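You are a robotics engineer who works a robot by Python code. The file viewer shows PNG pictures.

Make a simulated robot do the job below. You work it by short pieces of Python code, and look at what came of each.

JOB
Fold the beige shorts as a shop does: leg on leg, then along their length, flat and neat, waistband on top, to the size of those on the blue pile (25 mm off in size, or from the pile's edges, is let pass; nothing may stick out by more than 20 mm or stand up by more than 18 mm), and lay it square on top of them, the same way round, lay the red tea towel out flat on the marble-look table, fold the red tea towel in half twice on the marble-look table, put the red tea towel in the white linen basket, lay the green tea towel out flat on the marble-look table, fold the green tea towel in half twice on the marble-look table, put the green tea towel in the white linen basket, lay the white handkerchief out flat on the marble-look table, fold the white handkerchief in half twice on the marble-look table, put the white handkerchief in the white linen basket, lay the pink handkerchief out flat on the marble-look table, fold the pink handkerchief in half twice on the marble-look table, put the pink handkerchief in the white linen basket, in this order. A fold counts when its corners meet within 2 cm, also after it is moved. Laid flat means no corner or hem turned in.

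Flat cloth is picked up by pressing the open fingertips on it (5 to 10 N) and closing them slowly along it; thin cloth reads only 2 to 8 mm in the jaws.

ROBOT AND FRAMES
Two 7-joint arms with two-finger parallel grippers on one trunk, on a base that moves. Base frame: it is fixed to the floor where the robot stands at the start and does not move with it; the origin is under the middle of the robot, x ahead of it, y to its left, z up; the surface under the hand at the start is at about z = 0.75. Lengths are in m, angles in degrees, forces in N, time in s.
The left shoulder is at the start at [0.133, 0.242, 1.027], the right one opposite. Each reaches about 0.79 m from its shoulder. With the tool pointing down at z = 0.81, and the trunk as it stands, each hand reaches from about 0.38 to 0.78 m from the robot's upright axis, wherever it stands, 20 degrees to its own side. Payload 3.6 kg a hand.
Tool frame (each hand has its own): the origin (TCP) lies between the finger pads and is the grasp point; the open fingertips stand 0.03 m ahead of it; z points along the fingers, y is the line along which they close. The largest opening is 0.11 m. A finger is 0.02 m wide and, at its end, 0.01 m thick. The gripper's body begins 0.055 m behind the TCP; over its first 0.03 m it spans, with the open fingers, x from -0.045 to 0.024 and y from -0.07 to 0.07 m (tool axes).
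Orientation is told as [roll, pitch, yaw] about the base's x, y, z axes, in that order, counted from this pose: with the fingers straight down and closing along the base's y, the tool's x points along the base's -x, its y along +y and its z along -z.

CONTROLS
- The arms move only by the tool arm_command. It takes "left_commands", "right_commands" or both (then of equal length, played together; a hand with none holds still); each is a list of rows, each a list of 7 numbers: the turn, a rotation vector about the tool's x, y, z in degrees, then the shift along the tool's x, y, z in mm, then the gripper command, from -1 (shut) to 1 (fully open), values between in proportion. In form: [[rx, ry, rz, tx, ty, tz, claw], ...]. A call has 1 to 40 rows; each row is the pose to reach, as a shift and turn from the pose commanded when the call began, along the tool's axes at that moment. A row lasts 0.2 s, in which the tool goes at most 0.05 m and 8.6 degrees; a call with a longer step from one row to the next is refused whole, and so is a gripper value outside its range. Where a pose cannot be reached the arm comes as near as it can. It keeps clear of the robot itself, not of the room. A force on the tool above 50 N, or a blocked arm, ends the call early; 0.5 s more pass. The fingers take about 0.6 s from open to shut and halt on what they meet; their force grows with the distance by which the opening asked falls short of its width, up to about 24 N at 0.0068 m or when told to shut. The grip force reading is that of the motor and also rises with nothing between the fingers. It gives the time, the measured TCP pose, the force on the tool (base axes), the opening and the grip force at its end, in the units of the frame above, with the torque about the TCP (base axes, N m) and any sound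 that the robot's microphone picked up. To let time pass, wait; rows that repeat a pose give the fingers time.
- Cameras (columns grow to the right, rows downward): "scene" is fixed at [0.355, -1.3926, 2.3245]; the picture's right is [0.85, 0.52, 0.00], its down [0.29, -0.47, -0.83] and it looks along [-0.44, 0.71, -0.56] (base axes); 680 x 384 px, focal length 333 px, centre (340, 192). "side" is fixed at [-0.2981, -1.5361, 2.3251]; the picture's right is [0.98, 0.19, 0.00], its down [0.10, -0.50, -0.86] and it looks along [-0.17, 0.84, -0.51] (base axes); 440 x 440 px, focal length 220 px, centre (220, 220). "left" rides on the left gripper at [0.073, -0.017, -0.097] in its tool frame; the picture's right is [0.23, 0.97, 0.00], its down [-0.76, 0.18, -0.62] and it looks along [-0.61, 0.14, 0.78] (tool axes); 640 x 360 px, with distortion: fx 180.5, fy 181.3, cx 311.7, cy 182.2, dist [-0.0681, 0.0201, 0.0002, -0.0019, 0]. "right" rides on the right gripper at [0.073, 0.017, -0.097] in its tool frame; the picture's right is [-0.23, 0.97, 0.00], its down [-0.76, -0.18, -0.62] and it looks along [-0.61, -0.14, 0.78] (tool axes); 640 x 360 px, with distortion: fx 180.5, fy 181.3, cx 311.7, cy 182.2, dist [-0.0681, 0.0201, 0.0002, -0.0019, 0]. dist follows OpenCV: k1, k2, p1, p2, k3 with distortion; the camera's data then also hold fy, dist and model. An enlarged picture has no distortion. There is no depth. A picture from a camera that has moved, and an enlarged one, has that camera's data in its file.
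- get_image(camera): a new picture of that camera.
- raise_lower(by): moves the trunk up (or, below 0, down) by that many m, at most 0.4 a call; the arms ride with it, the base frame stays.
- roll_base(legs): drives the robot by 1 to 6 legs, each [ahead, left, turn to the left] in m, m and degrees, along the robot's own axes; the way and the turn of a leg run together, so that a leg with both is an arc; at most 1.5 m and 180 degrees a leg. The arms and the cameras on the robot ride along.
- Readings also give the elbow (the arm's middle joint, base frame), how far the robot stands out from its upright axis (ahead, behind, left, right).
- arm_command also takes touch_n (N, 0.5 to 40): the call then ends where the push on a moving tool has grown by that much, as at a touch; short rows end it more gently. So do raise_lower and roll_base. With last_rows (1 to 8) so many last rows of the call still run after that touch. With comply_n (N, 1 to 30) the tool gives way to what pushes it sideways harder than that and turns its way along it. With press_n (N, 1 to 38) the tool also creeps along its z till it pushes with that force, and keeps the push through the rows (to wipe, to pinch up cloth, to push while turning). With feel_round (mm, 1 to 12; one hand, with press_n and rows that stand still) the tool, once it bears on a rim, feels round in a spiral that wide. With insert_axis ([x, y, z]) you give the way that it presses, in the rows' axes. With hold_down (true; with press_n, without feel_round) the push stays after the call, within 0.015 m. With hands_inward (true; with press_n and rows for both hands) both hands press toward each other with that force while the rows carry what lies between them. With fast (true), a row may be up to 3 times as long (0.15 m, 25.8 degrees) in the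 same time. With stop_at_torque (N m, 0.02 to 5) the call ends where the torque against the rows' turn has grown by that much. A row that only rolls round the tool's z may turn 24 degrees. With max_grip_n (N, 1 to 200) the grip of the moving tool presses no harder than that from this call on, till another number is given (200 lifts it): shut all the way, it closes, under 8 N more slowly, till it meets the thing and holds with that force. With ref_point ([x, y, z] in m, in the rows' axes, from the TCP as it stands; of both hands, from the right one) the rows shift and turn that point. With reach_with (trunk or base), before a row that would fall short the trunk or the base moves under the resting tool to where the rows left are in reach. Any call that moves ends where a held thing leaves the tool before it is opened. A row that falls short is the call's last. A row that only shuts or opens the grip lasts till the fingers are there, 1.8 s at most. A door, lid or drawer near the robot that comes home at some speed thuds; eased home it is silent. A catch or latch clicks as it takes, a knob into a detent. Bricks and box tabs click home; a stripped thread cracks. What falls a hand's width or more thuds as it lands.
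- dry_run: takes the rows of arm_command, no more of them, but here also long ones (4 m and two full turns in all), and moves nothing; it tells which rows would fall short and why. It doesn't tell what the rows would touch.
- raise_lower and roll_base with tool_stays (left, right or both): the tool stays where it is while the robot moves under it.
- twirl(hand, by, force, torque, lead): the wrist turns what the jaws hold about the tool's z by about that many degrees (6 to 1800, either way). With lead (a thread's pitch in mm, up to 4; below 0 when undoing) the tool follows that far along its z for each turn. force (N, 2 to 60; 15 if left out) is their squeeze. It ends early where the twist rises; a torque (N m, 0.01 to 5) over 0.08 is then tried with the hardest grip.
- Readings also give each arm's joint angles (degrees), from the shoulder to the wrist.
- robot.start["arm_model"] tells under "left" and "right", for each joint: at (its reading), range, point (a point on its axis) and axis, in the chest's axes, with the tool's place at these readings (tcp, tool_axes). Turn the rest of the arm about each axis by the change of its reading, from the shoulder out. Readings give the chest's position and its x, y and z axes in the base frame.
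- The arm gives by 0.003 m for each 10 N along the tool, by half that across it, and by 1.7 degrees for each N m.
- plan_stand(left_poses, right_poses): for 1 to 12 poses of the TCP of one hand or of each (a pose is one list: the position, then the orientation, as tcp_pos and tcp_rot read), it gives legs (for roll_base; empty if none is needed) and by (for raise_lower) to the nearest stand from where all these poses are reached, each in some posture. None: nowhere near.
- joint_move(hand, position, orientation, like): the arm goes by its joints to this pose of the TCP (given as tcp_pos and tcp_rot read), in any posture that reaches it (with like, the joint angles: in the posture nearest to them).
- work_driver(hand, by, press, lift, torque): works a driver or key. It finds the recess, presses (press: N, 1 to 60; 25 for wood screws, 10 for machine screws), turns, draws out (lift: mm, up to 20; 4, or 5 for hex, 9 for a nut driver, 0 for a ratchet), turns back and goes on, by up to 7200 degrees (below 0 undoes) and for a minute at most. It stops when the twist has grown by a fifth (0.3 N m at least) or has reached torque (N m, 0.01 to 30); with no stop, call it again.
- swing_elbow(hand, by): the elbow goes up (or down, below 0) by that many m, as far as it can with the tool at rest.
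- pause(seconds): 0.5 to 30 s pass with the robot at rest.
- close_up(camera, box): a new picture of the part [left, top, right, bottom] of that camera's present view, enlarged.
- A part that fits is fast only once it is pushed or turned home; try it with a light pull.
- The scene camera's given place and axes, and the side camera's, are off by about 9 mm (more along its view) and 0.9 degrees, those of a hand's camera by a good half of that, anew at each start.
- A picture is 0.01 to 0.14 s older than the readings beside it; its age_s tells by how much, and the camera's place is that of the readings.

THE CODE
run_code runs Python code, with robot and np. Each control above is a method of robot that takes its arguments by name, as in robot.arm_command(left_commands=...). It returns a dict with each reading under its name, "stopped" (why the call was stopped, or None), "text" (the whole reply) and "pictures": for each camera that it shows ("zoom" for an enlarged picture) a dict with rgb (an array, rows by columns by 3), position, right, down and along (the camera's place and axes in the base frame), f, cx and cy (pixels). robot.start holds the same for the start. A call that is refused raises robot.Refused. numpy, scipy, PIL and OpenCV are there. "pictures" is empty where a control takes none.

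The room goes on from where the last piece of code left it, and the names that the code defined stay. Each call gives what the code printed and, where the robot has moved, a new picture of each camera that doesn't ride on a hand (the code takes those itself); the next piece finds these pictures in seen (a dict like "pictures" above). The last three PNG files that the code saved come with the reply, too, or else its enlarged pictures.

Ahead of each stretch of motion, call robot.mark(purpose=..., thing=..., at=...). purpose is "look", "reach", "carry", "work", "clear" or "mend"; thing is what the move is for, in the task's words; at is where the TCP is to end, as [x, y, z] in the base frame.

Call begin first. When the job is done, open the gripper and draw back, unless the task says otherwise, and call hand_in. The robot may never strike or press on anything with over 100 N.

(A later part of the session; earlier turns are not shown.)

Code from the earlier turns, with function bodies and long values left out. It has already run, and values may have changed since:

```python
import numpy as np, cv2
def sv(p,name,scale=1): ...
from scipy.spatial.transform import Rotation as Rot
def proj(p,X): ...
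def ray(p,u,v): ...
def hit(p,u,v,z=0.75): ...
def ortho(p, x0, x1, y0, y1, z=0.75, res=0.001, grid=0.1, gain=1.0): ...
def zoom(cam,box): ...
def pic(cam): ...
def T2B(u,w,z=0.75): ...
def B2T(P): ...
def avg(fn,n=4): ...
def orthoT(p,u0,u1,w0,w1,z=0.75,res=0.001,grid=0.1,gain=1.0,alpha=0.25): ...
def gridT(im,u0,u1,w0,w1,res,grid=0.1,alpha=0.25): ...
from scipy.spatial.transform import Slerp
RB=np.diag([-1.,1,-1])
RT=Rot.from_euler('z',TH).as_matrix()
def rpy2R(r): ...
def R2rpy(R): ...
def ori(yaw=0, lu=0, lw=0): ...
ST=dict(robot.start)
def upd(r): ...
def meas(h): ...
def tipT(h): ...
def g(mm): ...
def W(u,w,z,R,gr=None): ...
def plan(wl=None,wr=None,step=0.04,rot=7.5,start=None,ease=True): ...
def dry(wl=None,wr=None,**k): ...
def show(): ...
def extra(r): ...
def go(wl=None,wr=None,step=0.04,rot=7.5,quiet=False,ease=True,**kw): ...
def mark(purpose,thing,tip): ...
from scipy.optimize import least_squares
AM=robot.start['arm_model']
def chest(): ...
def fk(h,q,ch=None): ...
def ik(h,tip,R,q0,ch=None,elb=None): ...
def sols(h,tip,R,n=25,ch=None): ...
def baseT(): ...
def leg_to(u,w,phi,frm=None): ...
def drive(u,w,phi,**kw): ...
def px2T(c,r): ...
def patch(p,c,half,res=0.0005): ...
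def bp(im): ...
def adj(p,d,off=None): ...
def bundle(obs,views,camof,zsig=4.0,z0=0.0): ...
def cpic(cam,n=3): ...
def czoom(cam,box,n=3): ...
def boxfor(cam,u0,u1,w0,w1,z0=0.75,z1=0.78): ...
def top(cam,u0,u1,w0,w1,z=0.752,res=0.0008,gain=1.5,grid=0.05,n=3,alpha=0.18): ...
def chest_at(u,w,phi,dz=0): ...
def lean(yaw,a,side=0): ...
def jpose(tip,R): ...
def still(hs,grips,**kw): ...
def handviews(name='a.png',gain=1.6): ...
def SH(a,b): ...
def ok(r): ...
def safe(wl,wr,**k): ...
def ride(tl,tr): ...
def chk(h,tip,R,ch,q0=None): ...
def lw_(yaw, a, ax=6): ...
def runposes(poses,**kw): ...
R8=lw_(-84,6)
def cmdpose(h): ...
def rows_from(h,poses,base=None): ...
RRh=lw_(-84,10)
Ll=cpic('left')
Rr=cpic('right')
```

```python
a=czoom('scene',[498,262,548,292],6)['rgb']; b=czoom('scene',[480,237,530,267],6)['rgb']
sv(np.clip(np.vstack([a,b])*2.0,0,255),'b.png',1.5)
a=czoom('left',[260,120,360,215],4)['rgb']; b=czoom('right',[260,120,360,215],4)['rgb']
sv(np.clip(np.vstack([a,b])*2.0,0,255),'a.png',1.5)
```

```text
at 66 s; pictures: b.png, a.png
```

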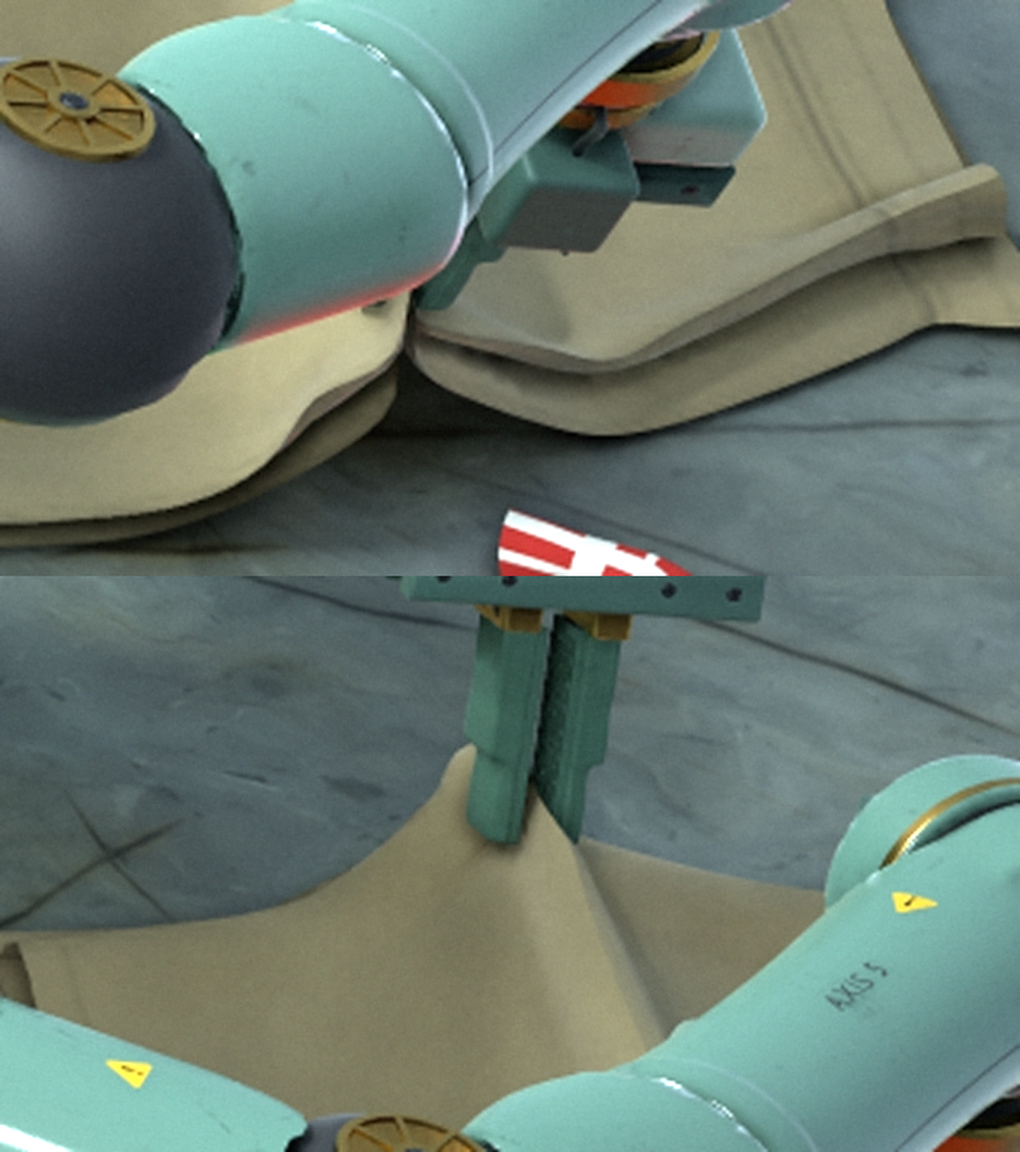

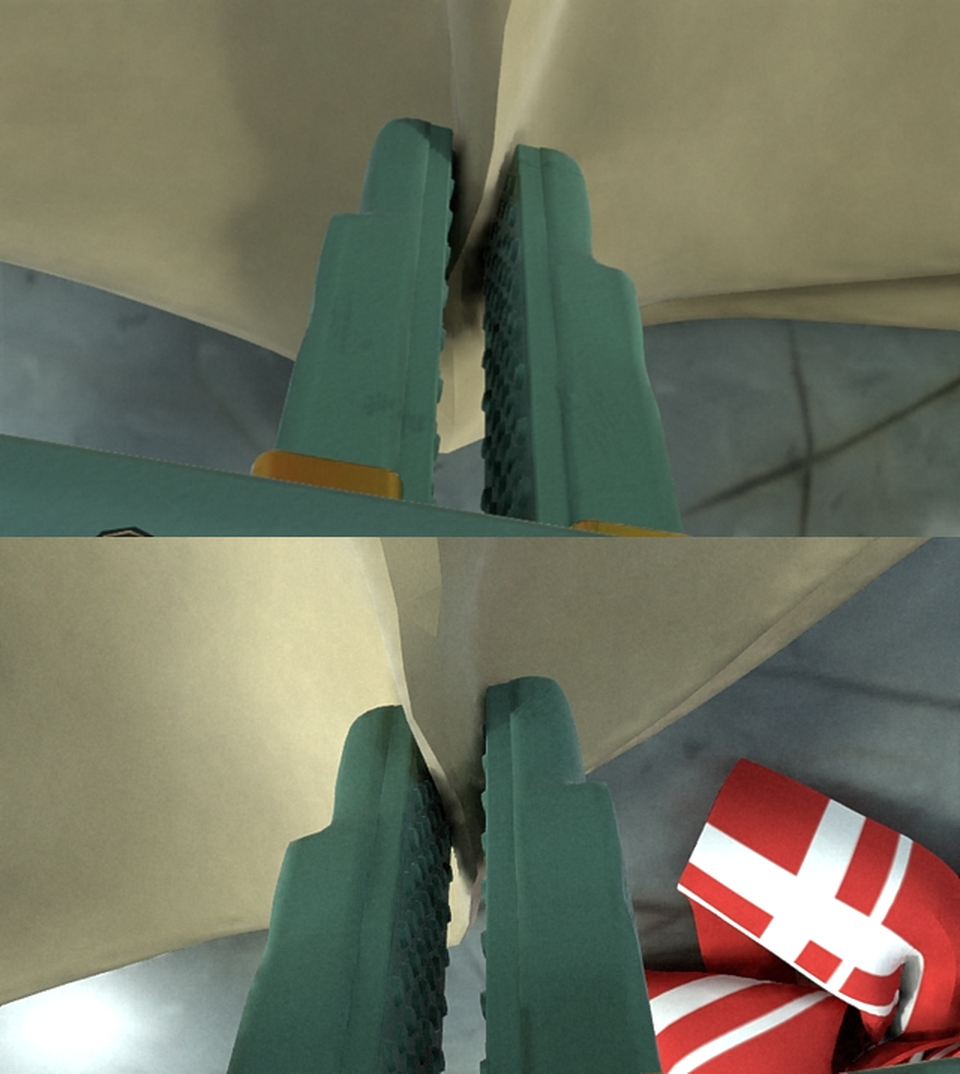

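```python
def oc(yaw,al,tilt,side=0):
    # yaw relative to direction al; tilt: fingertips toward al; side: fingertips toward the left of al
    E=lambda ax,a:Rot.from_euler(ax,a,degrees=True).as_matrix()
    return RT@E('z',al)@E('y',-tilt)@E('x',side)@E('z',yaw)@RB
print(np.abs(oc(90,6,0,-25)-lw_(96,-25)).max())
def track(h,wps,ch,q0,n=4,verbose=True):
    q=np.array(q0,float); lo,hi=np.array(AM[h]['range']).T; out=[]
    p,R,_=fk(h,q,ch); prev=(p+0.03*R[:,2],R)
    for tip,R,_ in wps:
        sl=Slerp([0,1],Rot.from_matrix(np.array([prev[1],R])))
        for s in np.linspace(0,1,n+1)[1:]:
            t=prev[0]+(tip-prev[0])*s; Rs=sl(s).as_matrix(); pt=t-0.03*Rs[:,2]; q_=q.copy()
            def f(x):
                a,b,pts=fk(h,x,ch); m=np.minimum(x-lo,hi-x)
                return np.r_[(a-pt)*300,Rot.from_matrix(b@Rs.T).as_rotvec()*60,(x-q_)*0.004,np.maximum(0,15-m)*0.03]
            q=least_squares(f,np.clip(q,lo+1.1,hi-1.1),bounds=(lo+1,hi-1),max_nfev=40).x
            a,b,pts=fk(h,q,ch); out.append((q.copy(),np.linalg.norm(a-pt),np.degrees(Rot.from_matrix(b@Rs.T).magnitude()),pts,t))
        prev=(tip,R)
        if verbose: print(' ',h[0],np.round(B2T(tip),2),np.round(q),'e%.3f %.0f'%out[-1][1:3],'elb',np.round(B2T(pts[3]),2),'wr',np.round(B2T(pts[5]),2))
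    return out
def segd(a,b,c,d):
    s=np.linspace(0,1,9)[:,None]; return np.linalg.norm((a+(b-a)*s)[:,None]-(c+(d-c)*s)[None],axis=2).min()
def armgap(ol,orr):
    m=9
    for l,r in zip(ol,orr):
        A=[l[3][1],l[3][3],l[3][5],l[3][5]+(l[4]-l[3][5])*0.55];B=[r[3][1],r[3][3],r[3][5],r[3][5]+(r[4]-r[3][5])*0.55]
        m=min(m,min(segd(A[i],A[i+1],B[j],B[j+1]) for i in range(3) for j in range(3)))
    return m
DS=0.209
def pair(c,al,z,tilt,sl=-25,sr=10,d=DS,dzl=0.005):
    a=np.radians(al); n=np.array([-np.sin(a),np.cos(a)]); c=np.array(c)
    return W(*(c+n*d/2),z+dzl,oc(90,al,tilt,sl)),W(*(c-n*d/2),z,oc(-90,al,tilt,sr))
lift=[pair((0.592,0.168),6,0.93,12,-22),pair((0.60,0.168),12,1.065,35,-15)]
ol=track('left',[p[0] for p in lift],chest(),ST['left_joint angles']);orr=track('right',[p[1] for p in lift],chest(),ST['right_joint angles']); print(armgap(ol,orr))
lay=[pair((0.44,0.935),98,1.035,60,-8,3),pair((0.458,0.81),98,0.935,58,-8,3),pair((0.4825,0.667),98,0.795,55,-8,3)]
for st in[(0.0,0.40,35),(0.0,0.33,40),(-0.02,0.42,25)]:
    ch=chest_at(*st); print(st)
    a=track('left',[p[0] for p in lay],ch,ol[-1][0]);b=track('right',[p[1] for p in lay],ch,orr[-1][0]); print(armgap(a,b))
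```

```text
3.3306690738754696e-16
  l [0.58 0.27 0.94] [ 128.   61.  -88.  132. -111.   91.  -23.] e0.000 0 elb [0.5  0.63 1.09] wr [0.53 0.35 1.13]
  l [0.58 0.27 1.07] [ 154.   46.  -90.  129. -121.  115.  -22.] e0.000 0 elb [0.49 0.58 1.2 ] wr [0.45 0.3  1.24]
  r [0.6  0.06 0.93] [ 125.   22.  -91.   93. -105.   94.  -71.] e0.000 0 elb [ 0.37 -0.2   1.11] wr [0.56 0.02 1.14]
  r [0.62 0.07 1.06] [ 133.   27.  -82.   97. -108.   88.  -73.] e0.000 0 elb [ 0.34 -0.21  1.15] wr [0.51 0.   1.24]
0.2518825373351333
(0.0, 0.4, 35)
  l [0.34 0.92 1.04] [ 155.   21. -121.  112. -149.  135.   -9.] e0.000 0 elb [0.1  0.87 1.24] wr [0.33 0.73 1.15]
  l [0.35 0.8  0.94] [ 142.    2. -114.  112. -149.  144.    9.] e0.000 0 elb [0.2  0.82 1.19] wr [0.35 0.61 1.06]
  l [0.38 0.65 0.8 ] [ 117.  -22. -114.   92. -163.  155.   14.] e0.003 1 elb [0.28 0.72 1.06] wr [0.37 0.48 0.93]
  r [0.54 0.95 1.03] [ 116.  -10.  -68.   23.  -87.   65. -148.] e0.000 0 elb [0.45 0.52 1.08] wr [0.58 0.76 1.14]
  r [0.56 0.82 0.94] [ 101.   24.  -73.   77.  -96.   54. -124.] e0.000 0 elb [0.55 0.36 1.  ] wr [0.6  0.64 1.05]
  r [0.59 0.68 0.8 ] [  83.   47.  -73.   94.  -90.   46. -136.] e0.000 0 elb [0.54 0.23 0.93] wr [0.62 0.5  0.92]
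0.20555194872206345
(0.0, 0.33, 40)
  l [0.34 0.92 1.04] [ 151.   21. -122.  102. -149.  122.  -11.] e0.000 0 elb [0.07 0.82 1.22] wr [0.33 0.73 1.15]
  l [0.35 0.8  0.94] [ 141.    5. -118.  107. -149.  133.    6.] e0.000 0 elb [0.15 0.77 1.19] wr [0.35 0.61 1.06]
  l [0.38 0.65 0.8 ] [ 122.  -20. -119.   92. -151.  137.   21.] e0.000 0 elb [0.25 0.68 1.08] wr [0.37 0.47 0.93]
  r [0.54 0.95 1.03] [ 117.  -14.  -70.   11.  -83.   59. -149.] e0.020 4 elb [0.42 0.5  1.08] wr [0.56 0.74 1.13]
  r [0.56 0.82 0.94] [ 105.   21.  -79.   66.  -88.   50. -127.] e0.000 0 elb [0.54 0.36 1.02] wr [0.6  0.64 1.05]
  r [0.59 0.68 0.8 ] [  89.   45.  -80.   89.  -87.   40. -132.] e0.000 0 elb [0.56 0.22 0.95] wr [0.62 0.5  0.92]
0.19289093431622242
(-0.02, 0.42, 25)
  l [0.34 0.92 1.04] [ 160.   29. -126.  119. -151.  142.   -9.] e0.000 0 elb [0.11 0.9  1.24] wr [0.33 0.73 1.15]
  l [0.35 0.8  0.94] [ 143.   10. -117.  117. -148.  149.   11.] e0.000 0 elb [0.23 0.83 1.19] wr [0.35 0.61 1.06]
  l [0.38 0.65 0.8 ] [ 120.  -17. -118.   95. -150.  149.   25.] e0.000 0 elb [0.31 0.71 1.07] wr [0.37 0.47 0.93]
  r [0.54 0.95 1.03] [ 120.  -22.  -89.   13.  -57.   59. -155.] e0.024 5 elb [0.39 0.5  1.08] wr [0.55 0.74 1.13]
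  r [0.56 0.82 0.94] [ 112.    9.  -92.   58.  -63.   48. -144.] e0.000 0 elb [0.49 0.37 1.05] wr [0.6  0.64 1.05]
  r [0.59 0.68 0.8 ] [  99.   32.  -95.   80.  -64.   41. -153.] e0.000 0 elb [0.51 0.24 0.98] wr [0.62 0.5  0.92]
0.17565175990765178
at 66 s; pictures: none, as the robot has not moved
```

```python
mark('work','beige shorts',(0.62,0.07,1.065))
safe([p[0] for p in lift],[p[1] for p in lift],step=0.025)
sv(np.clip(czoom('scene',[455,205,575,305],4)['rgb']*1.7,0,255),'b.png',2)
sv(np.clip(czoom('side',[295,215,375,305],4)['rgb']*1.7,0,255),'c.png',2)
Ll=cpic('left');Rr=cpic('right')
sv(np.clip(np.vstack([Ll['rgb'][:240],Rr['rgb'][:240]])*1.6,0,255),'a.png',2)
```

```text
dry 12 rows: every row is in reach
  >> left joints allow a turn about the tool's z of: [150.0, -220.0] | right joints allow a turn about the tool's z of: [270.0, -100.0]
left tip [0.5788 0.2706 1.0697] rot [-35.7, 12.1, 113.4] F [0.8, -0.3, -1.8] w 0.0062 gf 12.2 elb [0.487 0.584 1.197] q [153.9, 46.2, -89.9, 128.7, -120.4, 114.9, -21.8]
right tip [0.6216 0.0661 1.0649] rot [35.5, 8.2, -52.3] F [-0.9, 0.8, -1.4] w 0.0076 gf 13.7 elb [ 0.339 -0.215  1.154] q [133.2, 27.5, -81.9, 97.6, -107.7, 87.4, -72.5]
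t 68.8 base [0.069 0.241] -17.4 chest [0.178 0.212 1.034] stopped None
at 72 s; pictures: scene, side, b.png, c.png, a.png
```

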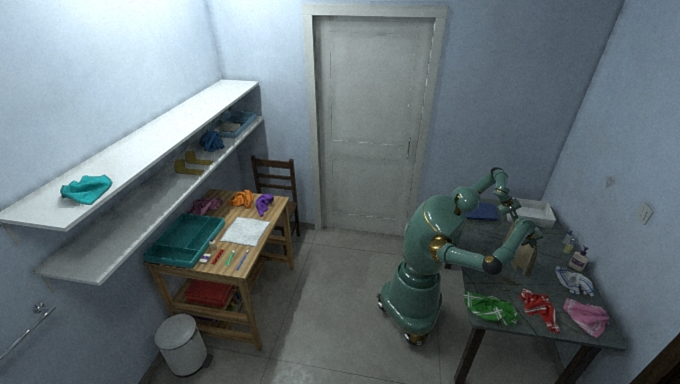

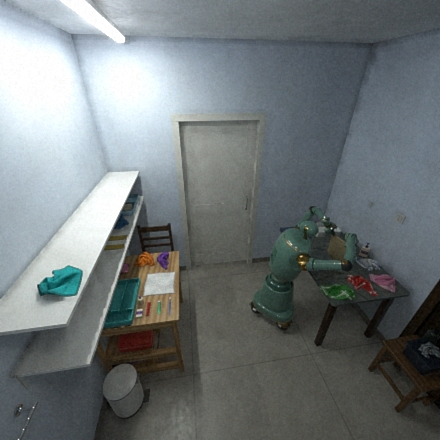

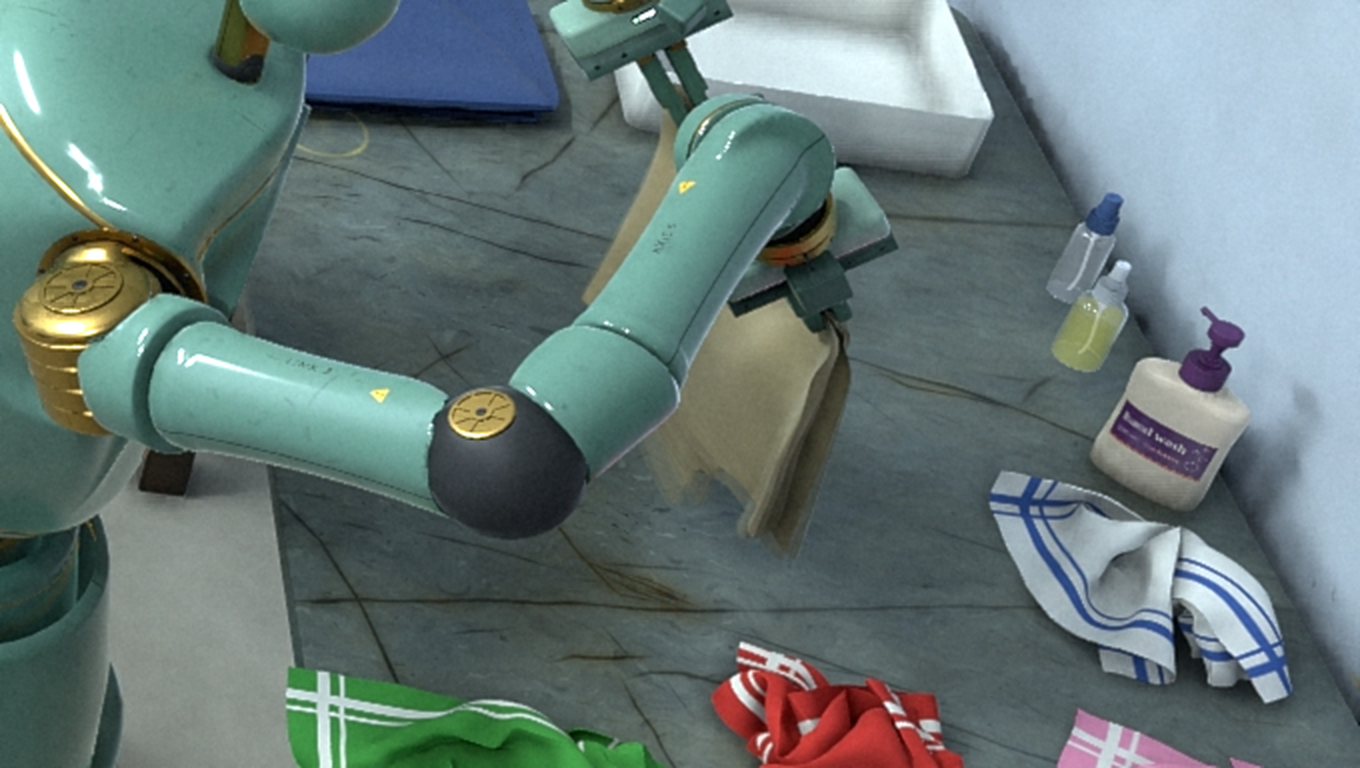

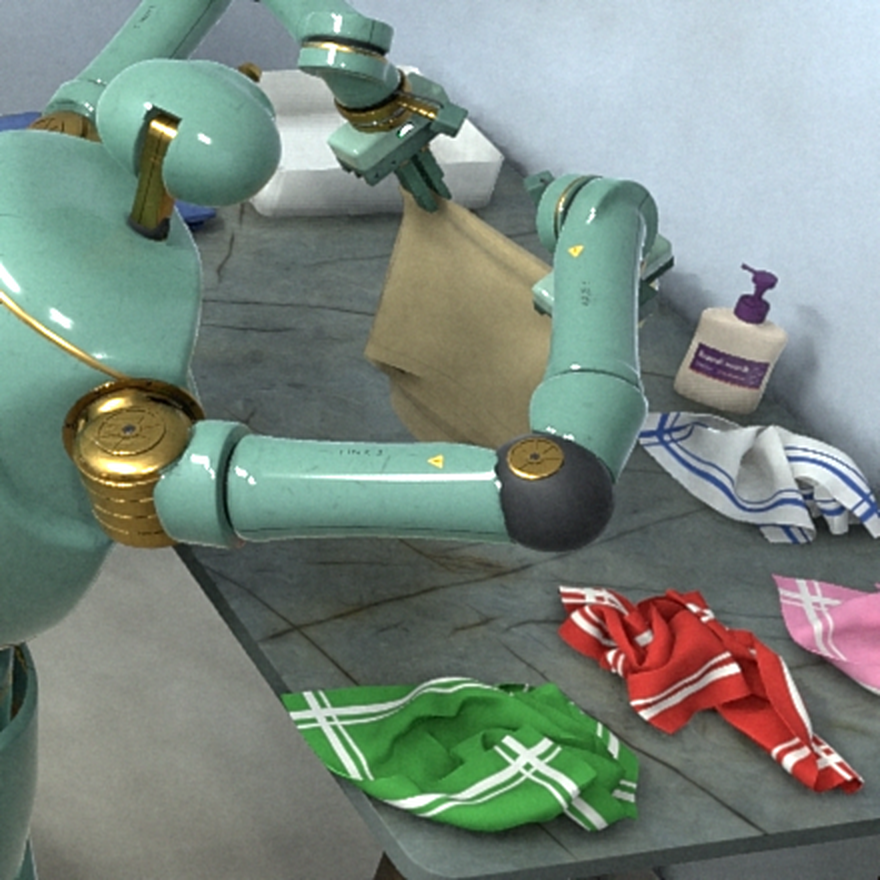

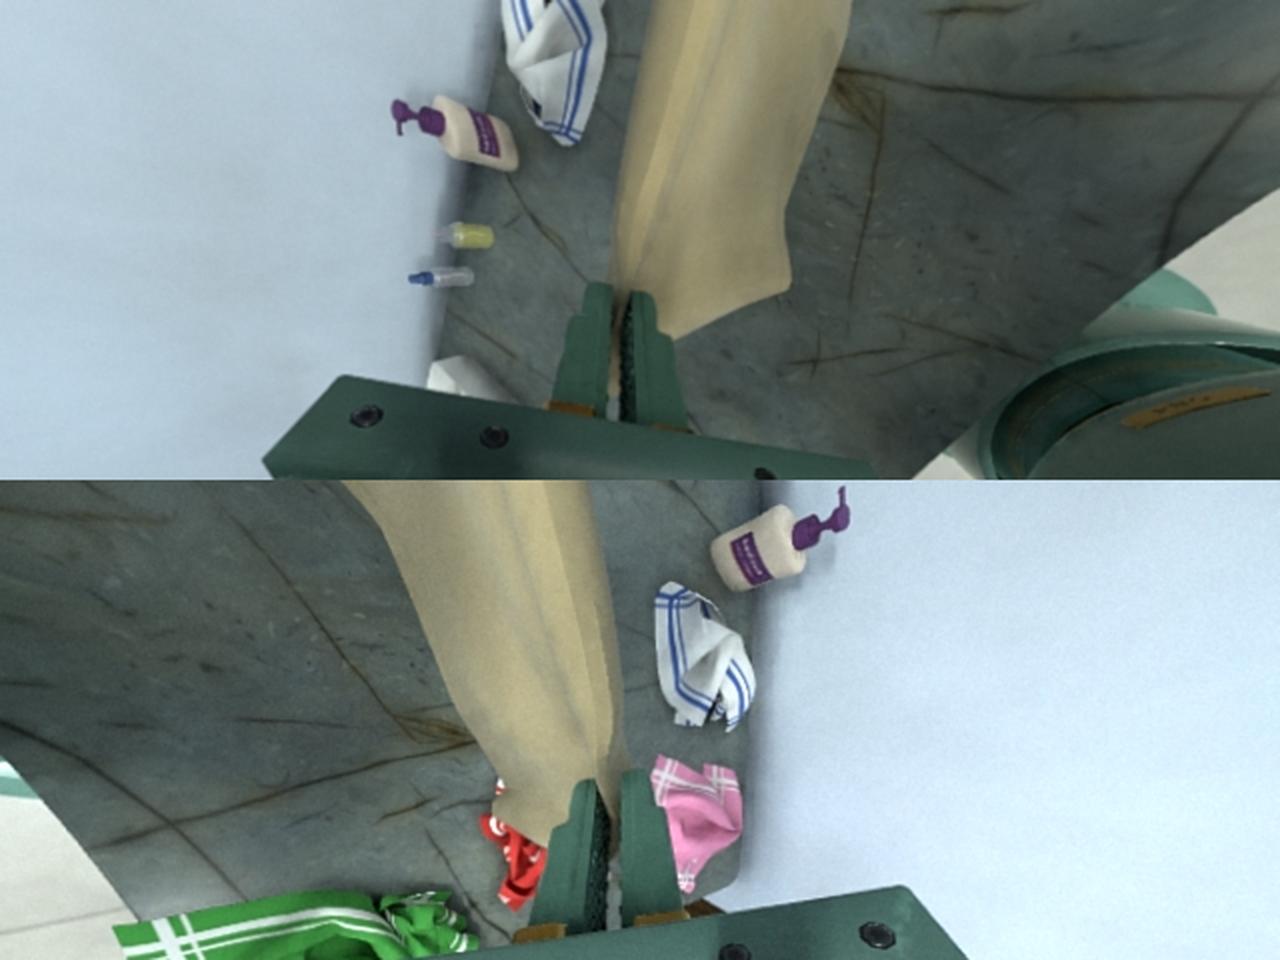

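```python
mark('carry','beige shorts',(0.45,0.72,1.065))
drive(0.0,0.365,38)
sv(np.clip(zoom('scene',[435,165,555,265])['rgb']*1.7,0,255),'b.png',2)
sv(np.clip(zoom('side',[270,190,350,270])['rgb']*1.7,0,255),'c.png',2)
Ll=cpic('left',1);Rr=cpic('right',1)
sv(np.clip(np.vstack([Ll['rgb'][:240],Rr['rgb'][:240]])*1.6,0,255),'a.png',2)
```

```text
left tip [0.2667 0.8037 1.0691] rot [-35.9, 12.4, 169.3] F [0.7, 0.7, -1.9] w 0.0053 gf 24.0 elb [-0.043  0.904  1.197] q [153.8, 46.2, -89.8, 129.1, -120.6, 115.0, -21.2]
right tip [0.4605 0.7246 1.0643] rot [35.5, 8.2, 3.3] F [-1.0, 0.2, -1.3] w 0.0071 gf 12.5 elb [0.533 0.333 1.153] q [133.2, 27.5, -81.9, 97.6, -107.8, 87.4, -72.4]
t 74.8 base [-0.003  0.37 ] 38.4 chest [0.09  0.44  1.034] stopped None
at 78 s; pictures: scene, side, b.png, c.png, a.png
```

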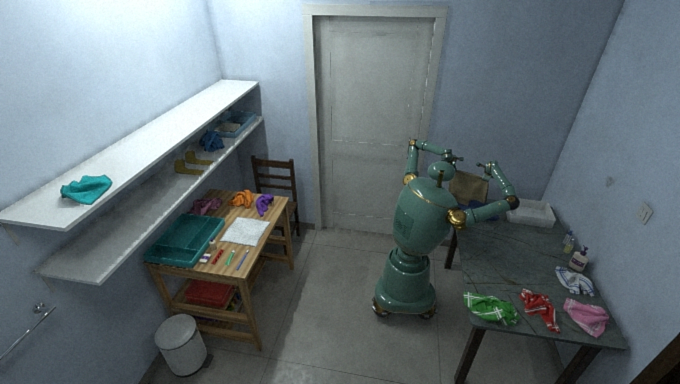

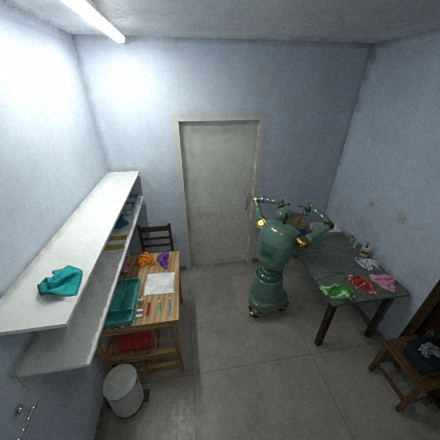

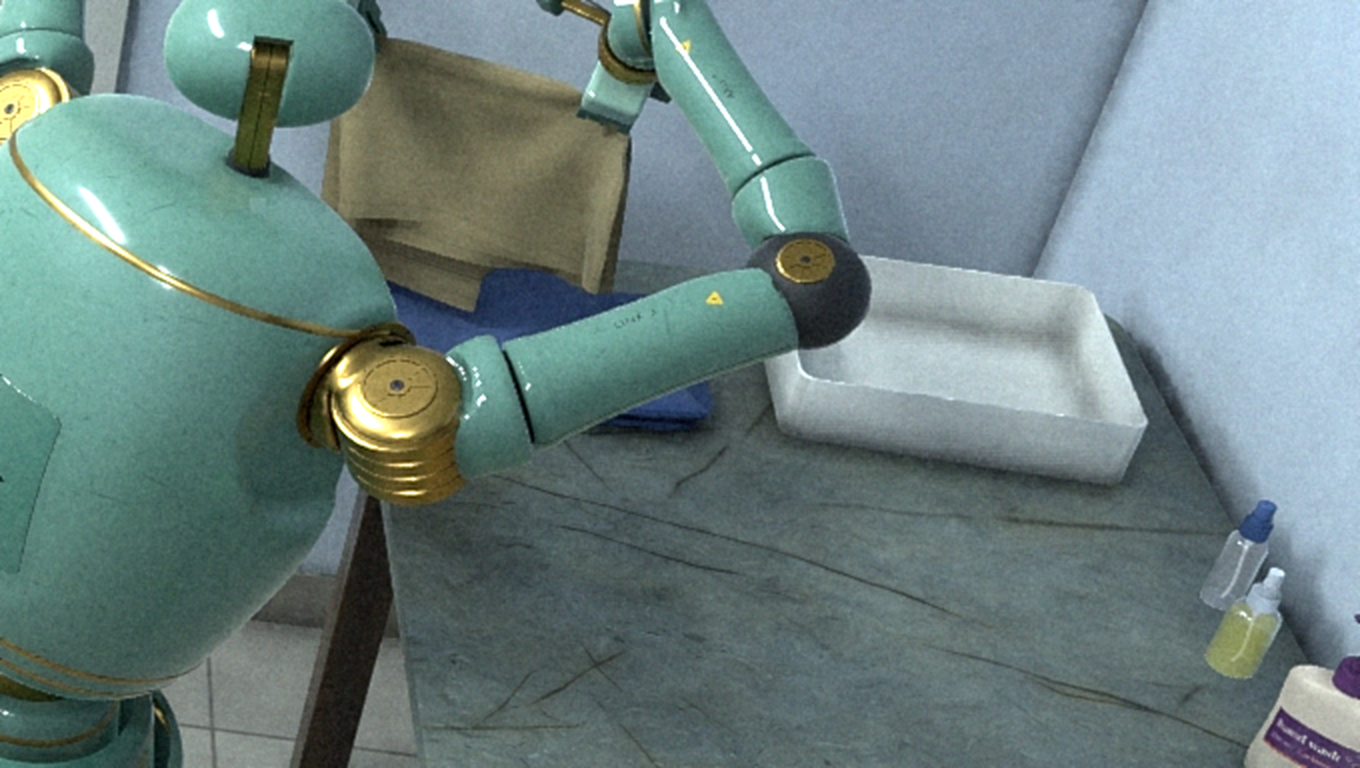

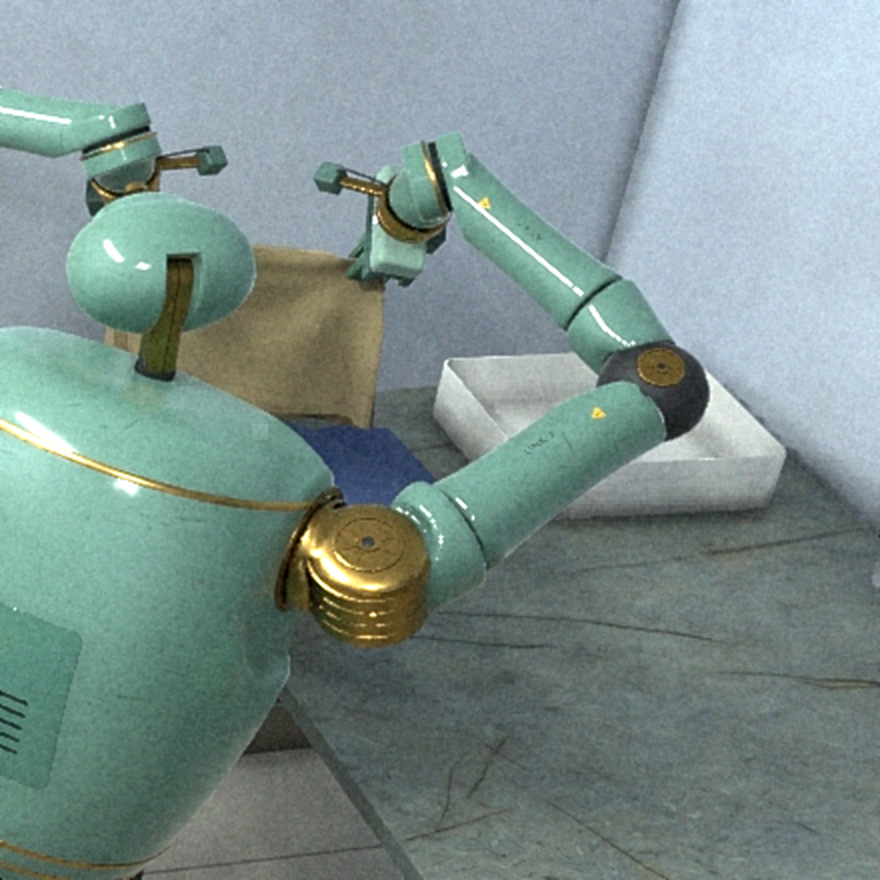

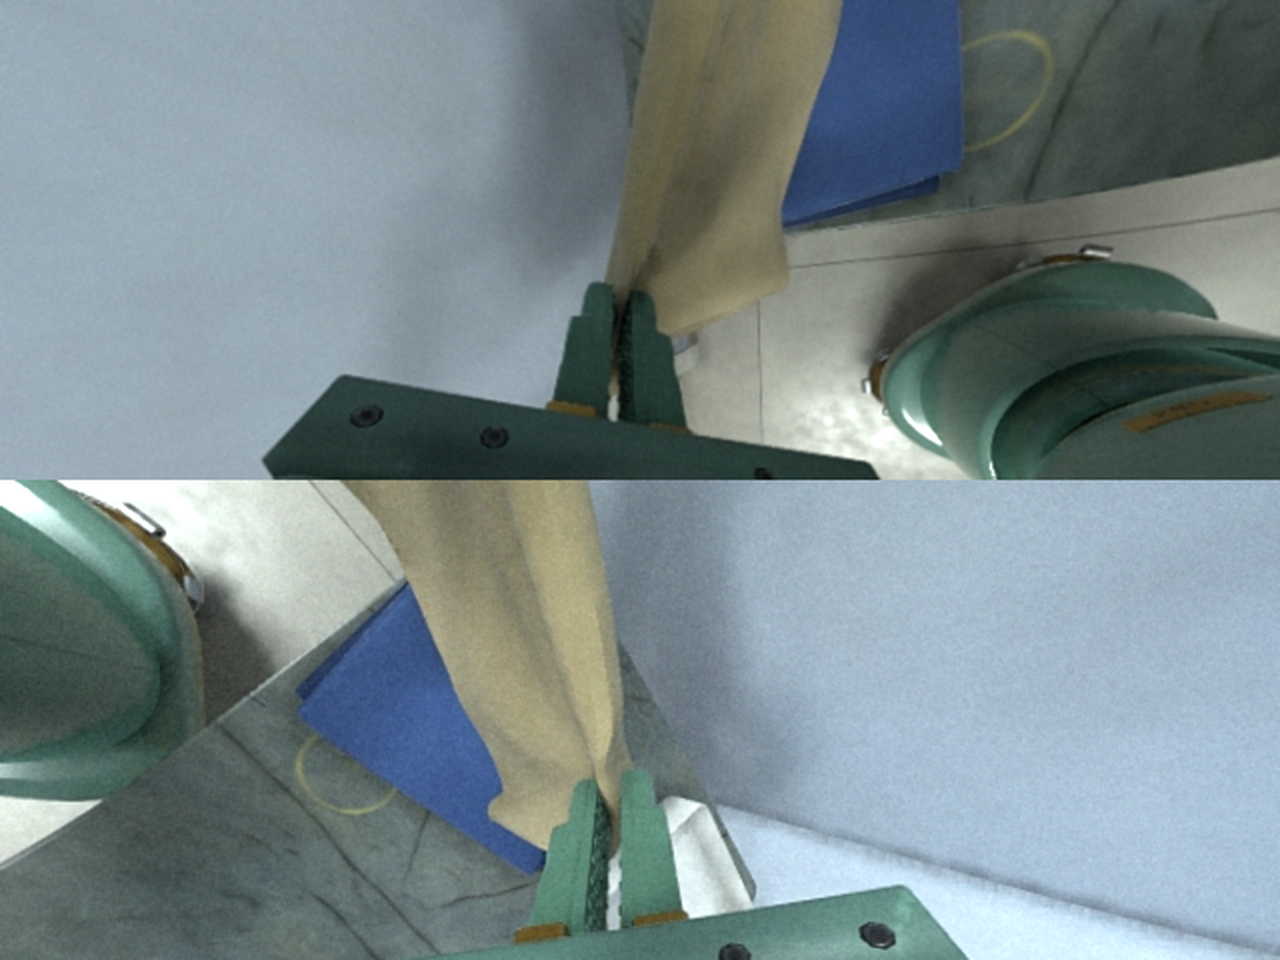

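```python
lay=[pair((0.425,0.895),92,1.062,50,-10,3),pair((0.443,0.925),98,1.04,58,-8,0),pair((0.449,0.885),98,1.0,58,-8,0),pair((0.461,0.80),98,0.925,57,-8,3)]
fin=[pair((0.474,0.715),98,0.842,56,-8,3),pair((0.481,0.668),98,0.799,55,-8,3)]
r=dry([p[0] for p in lay+fin],[p[1] for p in lay+fin],step=0.025)
if ok(r):
    mark('carry','beige shorts',(0.585,0.68,0.80))
    go([p[0] for p in lay],[p[1] for p in lay],step=[0.03,0.018,0.018,0.022],rot=6)
    sv(np.clip(zoom('scene',[435,165,535,245])['rgb']*1.7,0,255),'b.png',2)
    Ll=cpic('left',1);Rr=cpic('right',1)
    sv(np.clip(np.vstack([Ll['rgb'][:240],Rr['rgb'][:240]])*1.6,0,255),'a.png',2)
    sv(np.hstack([orthoT(p,0.22,0.72,0.55,1.05,z=0.78,res=0.0008,gain=1.6,grid=0.05,alpha=0.12) for p in(Ll,Rr)]),'c.png')
```

```text
dry 25 rows: every row is in reach
  >> left joints allow a turn about the tool's z of: [200.0, -170.0] | right joints allow a turn about the tool's z of: [320.0, -50.0]
left tip [0.3581 0.7856 0.9293] rot [-57.2, 4.3, -158.6] F [0.1, 0.1, -2.4] w 0.005 gf 23.8 elb [0.179 0.78  1.195] q [143.1, -1.1, -118.2, 107.7, -140.9, 131.2, 14.2]
right tip [0.5637 0.8146 0.9259] rot [56.9, 1.9, 30.5] F [-0.5, -0.4, -0.5] w 0.0069 gf 11.7 elb [0.553 0.352 0.997] q [100.5, 26.6, -73.4, 76.3, -96.4, 54.1, -123.3]
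t 82.6 base [-0.003  0.37 ] 38.4 chest [0.09  0.44  1.035] stopped None
at 83 s; pictures: scene, side, b.png, a.png, c.png
```

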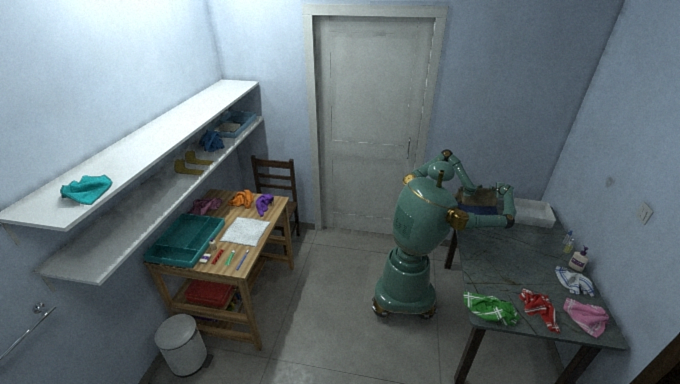

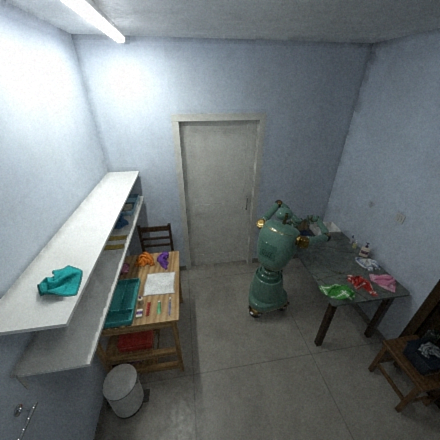

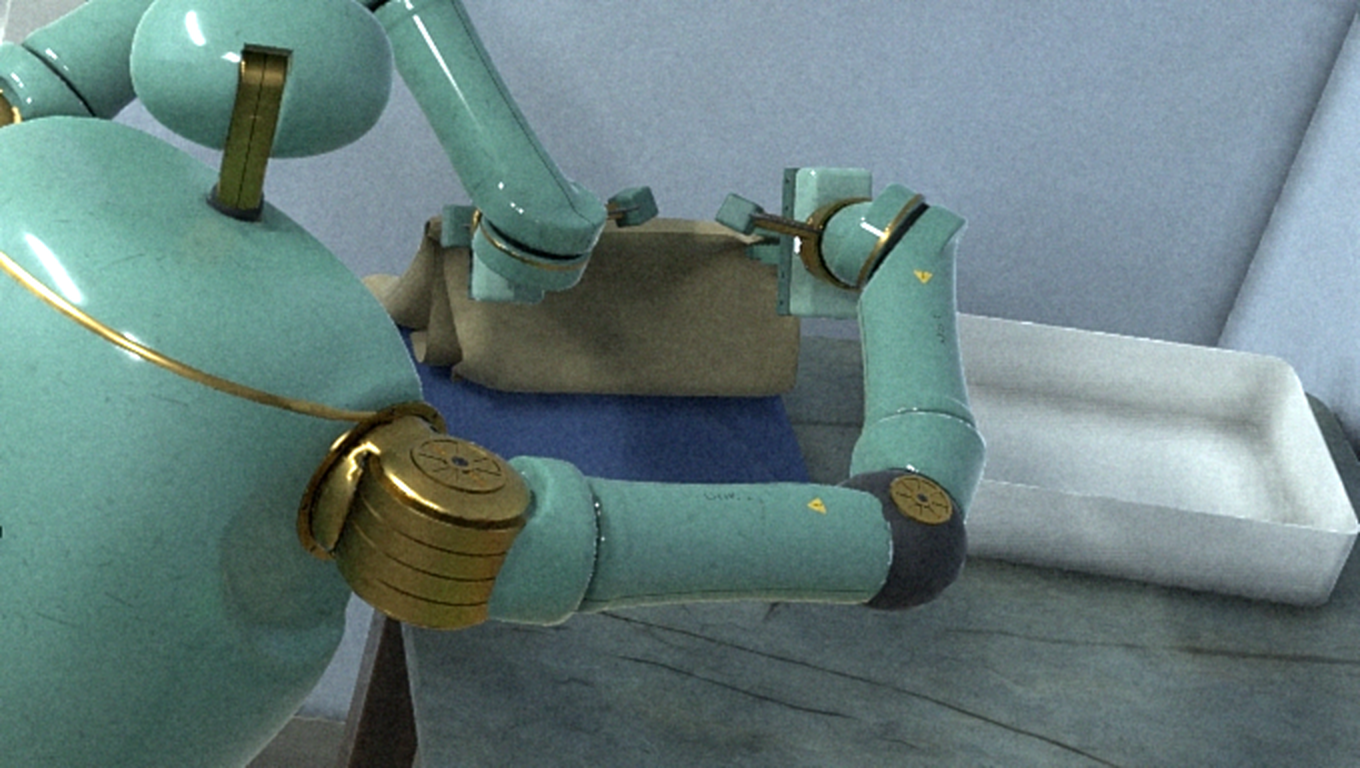

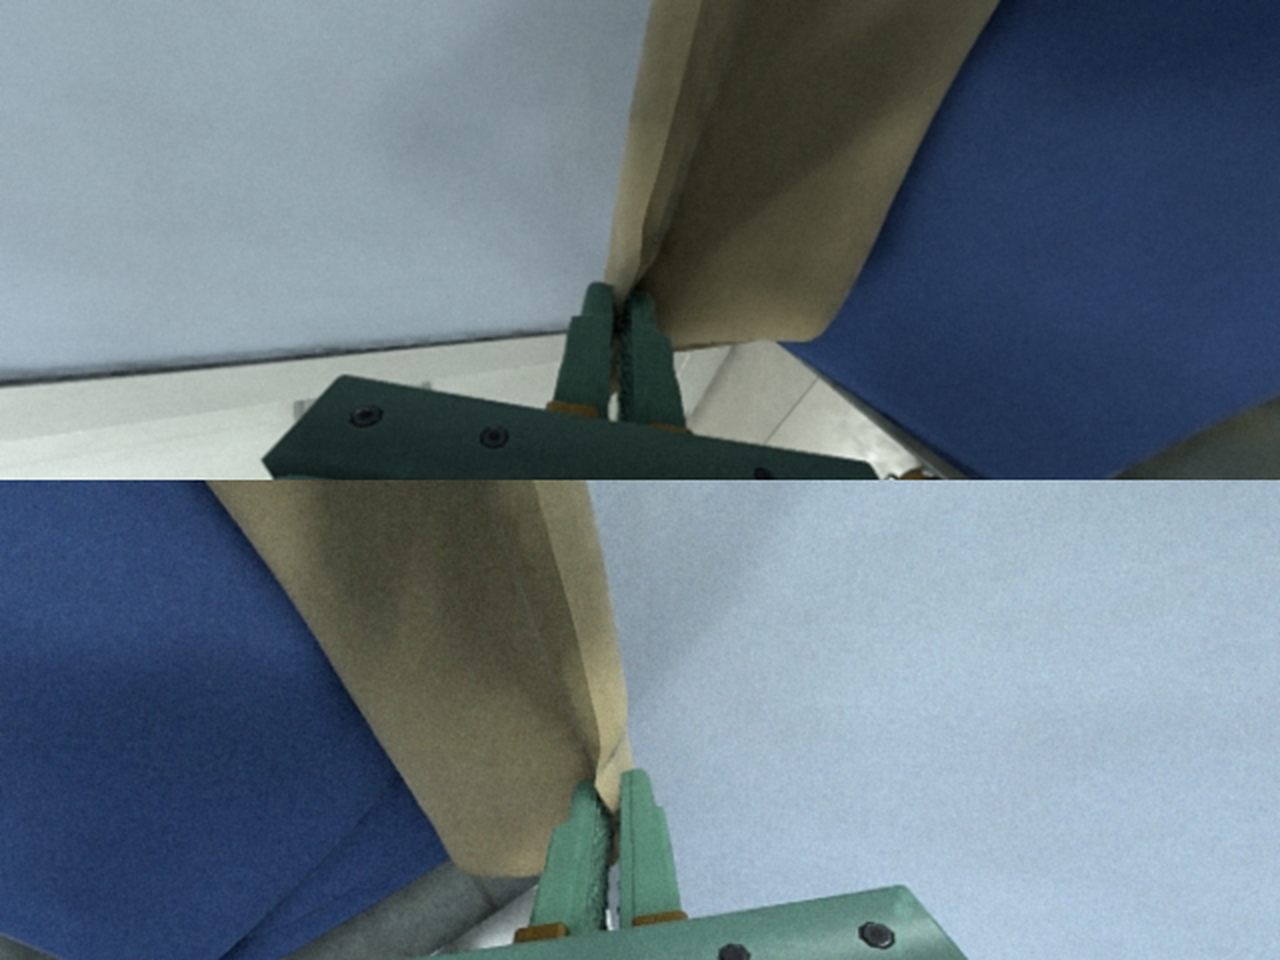

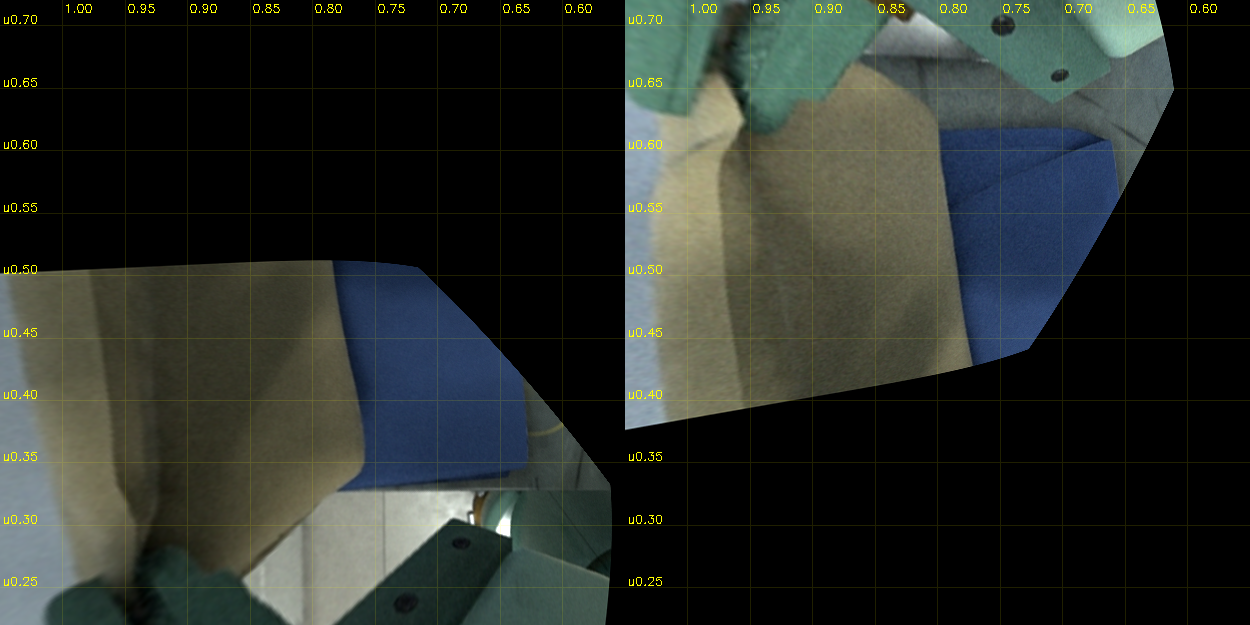

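```python
fin=[pair((0.472,0.725),98,0.865,56,-8,3),pair((0.481,0.668),98,0.80,55,-8,3)]
safe([p[0] for p in fin],[p[1] for p in fin],step=0.018,rot=6)
sv(np.clip(zoom('scene',[435,175,525,245])['rgb']*1.7,0,255),'b.png',2)
Ll=cpic('left',2);Rr=cpic('right',2)
sv(np.clip(np.vstack([Ll['rgb'][:240],Rr['rgb'][:240]])*1.6,0,255),'a.png',2)
sv(np.hstack([top('scene',0.22,0.72,0.55,1.05,z=0.785),top('side',0.22,0.72,0.55,1.05,z=0.785)]),'c.png')
```

```text
dry 12 rows: every row is in reach
  >> left joints allow a turn about the tool's z of: [190.0, -160.0] | right joints allow a turn about the tool's z of: [340.0, -40.0]
left tip [0.3767 0.6533 0.8046] rot [-55.3, 4.6, -158.7] F [0.4, 0.4, -0.4] w 0.005 gf 23.6 elb [0.259 0.693 1.08 ] q [122.0, -23.5, -117.5, 92.0, -150.7, 141.6, 21.0]
right tip [0.5843 0.6829 0.7998] rot [55.5, 1.7, 30.3] F [-0.9, -0.1, 0.0] w 0.0069 gf 12.3 elb [0.552 0.224 0.937] q [82.6, 48.4, -72.2, 94.6, -92.3, 44.7, -132.0]
t 85.7 base [-0.003  0.37 ] 38.4 chest [0.091 0.44  1.034] stopped None
at 86 s; pictures: scene, side, b.png, a.png, c.png
```

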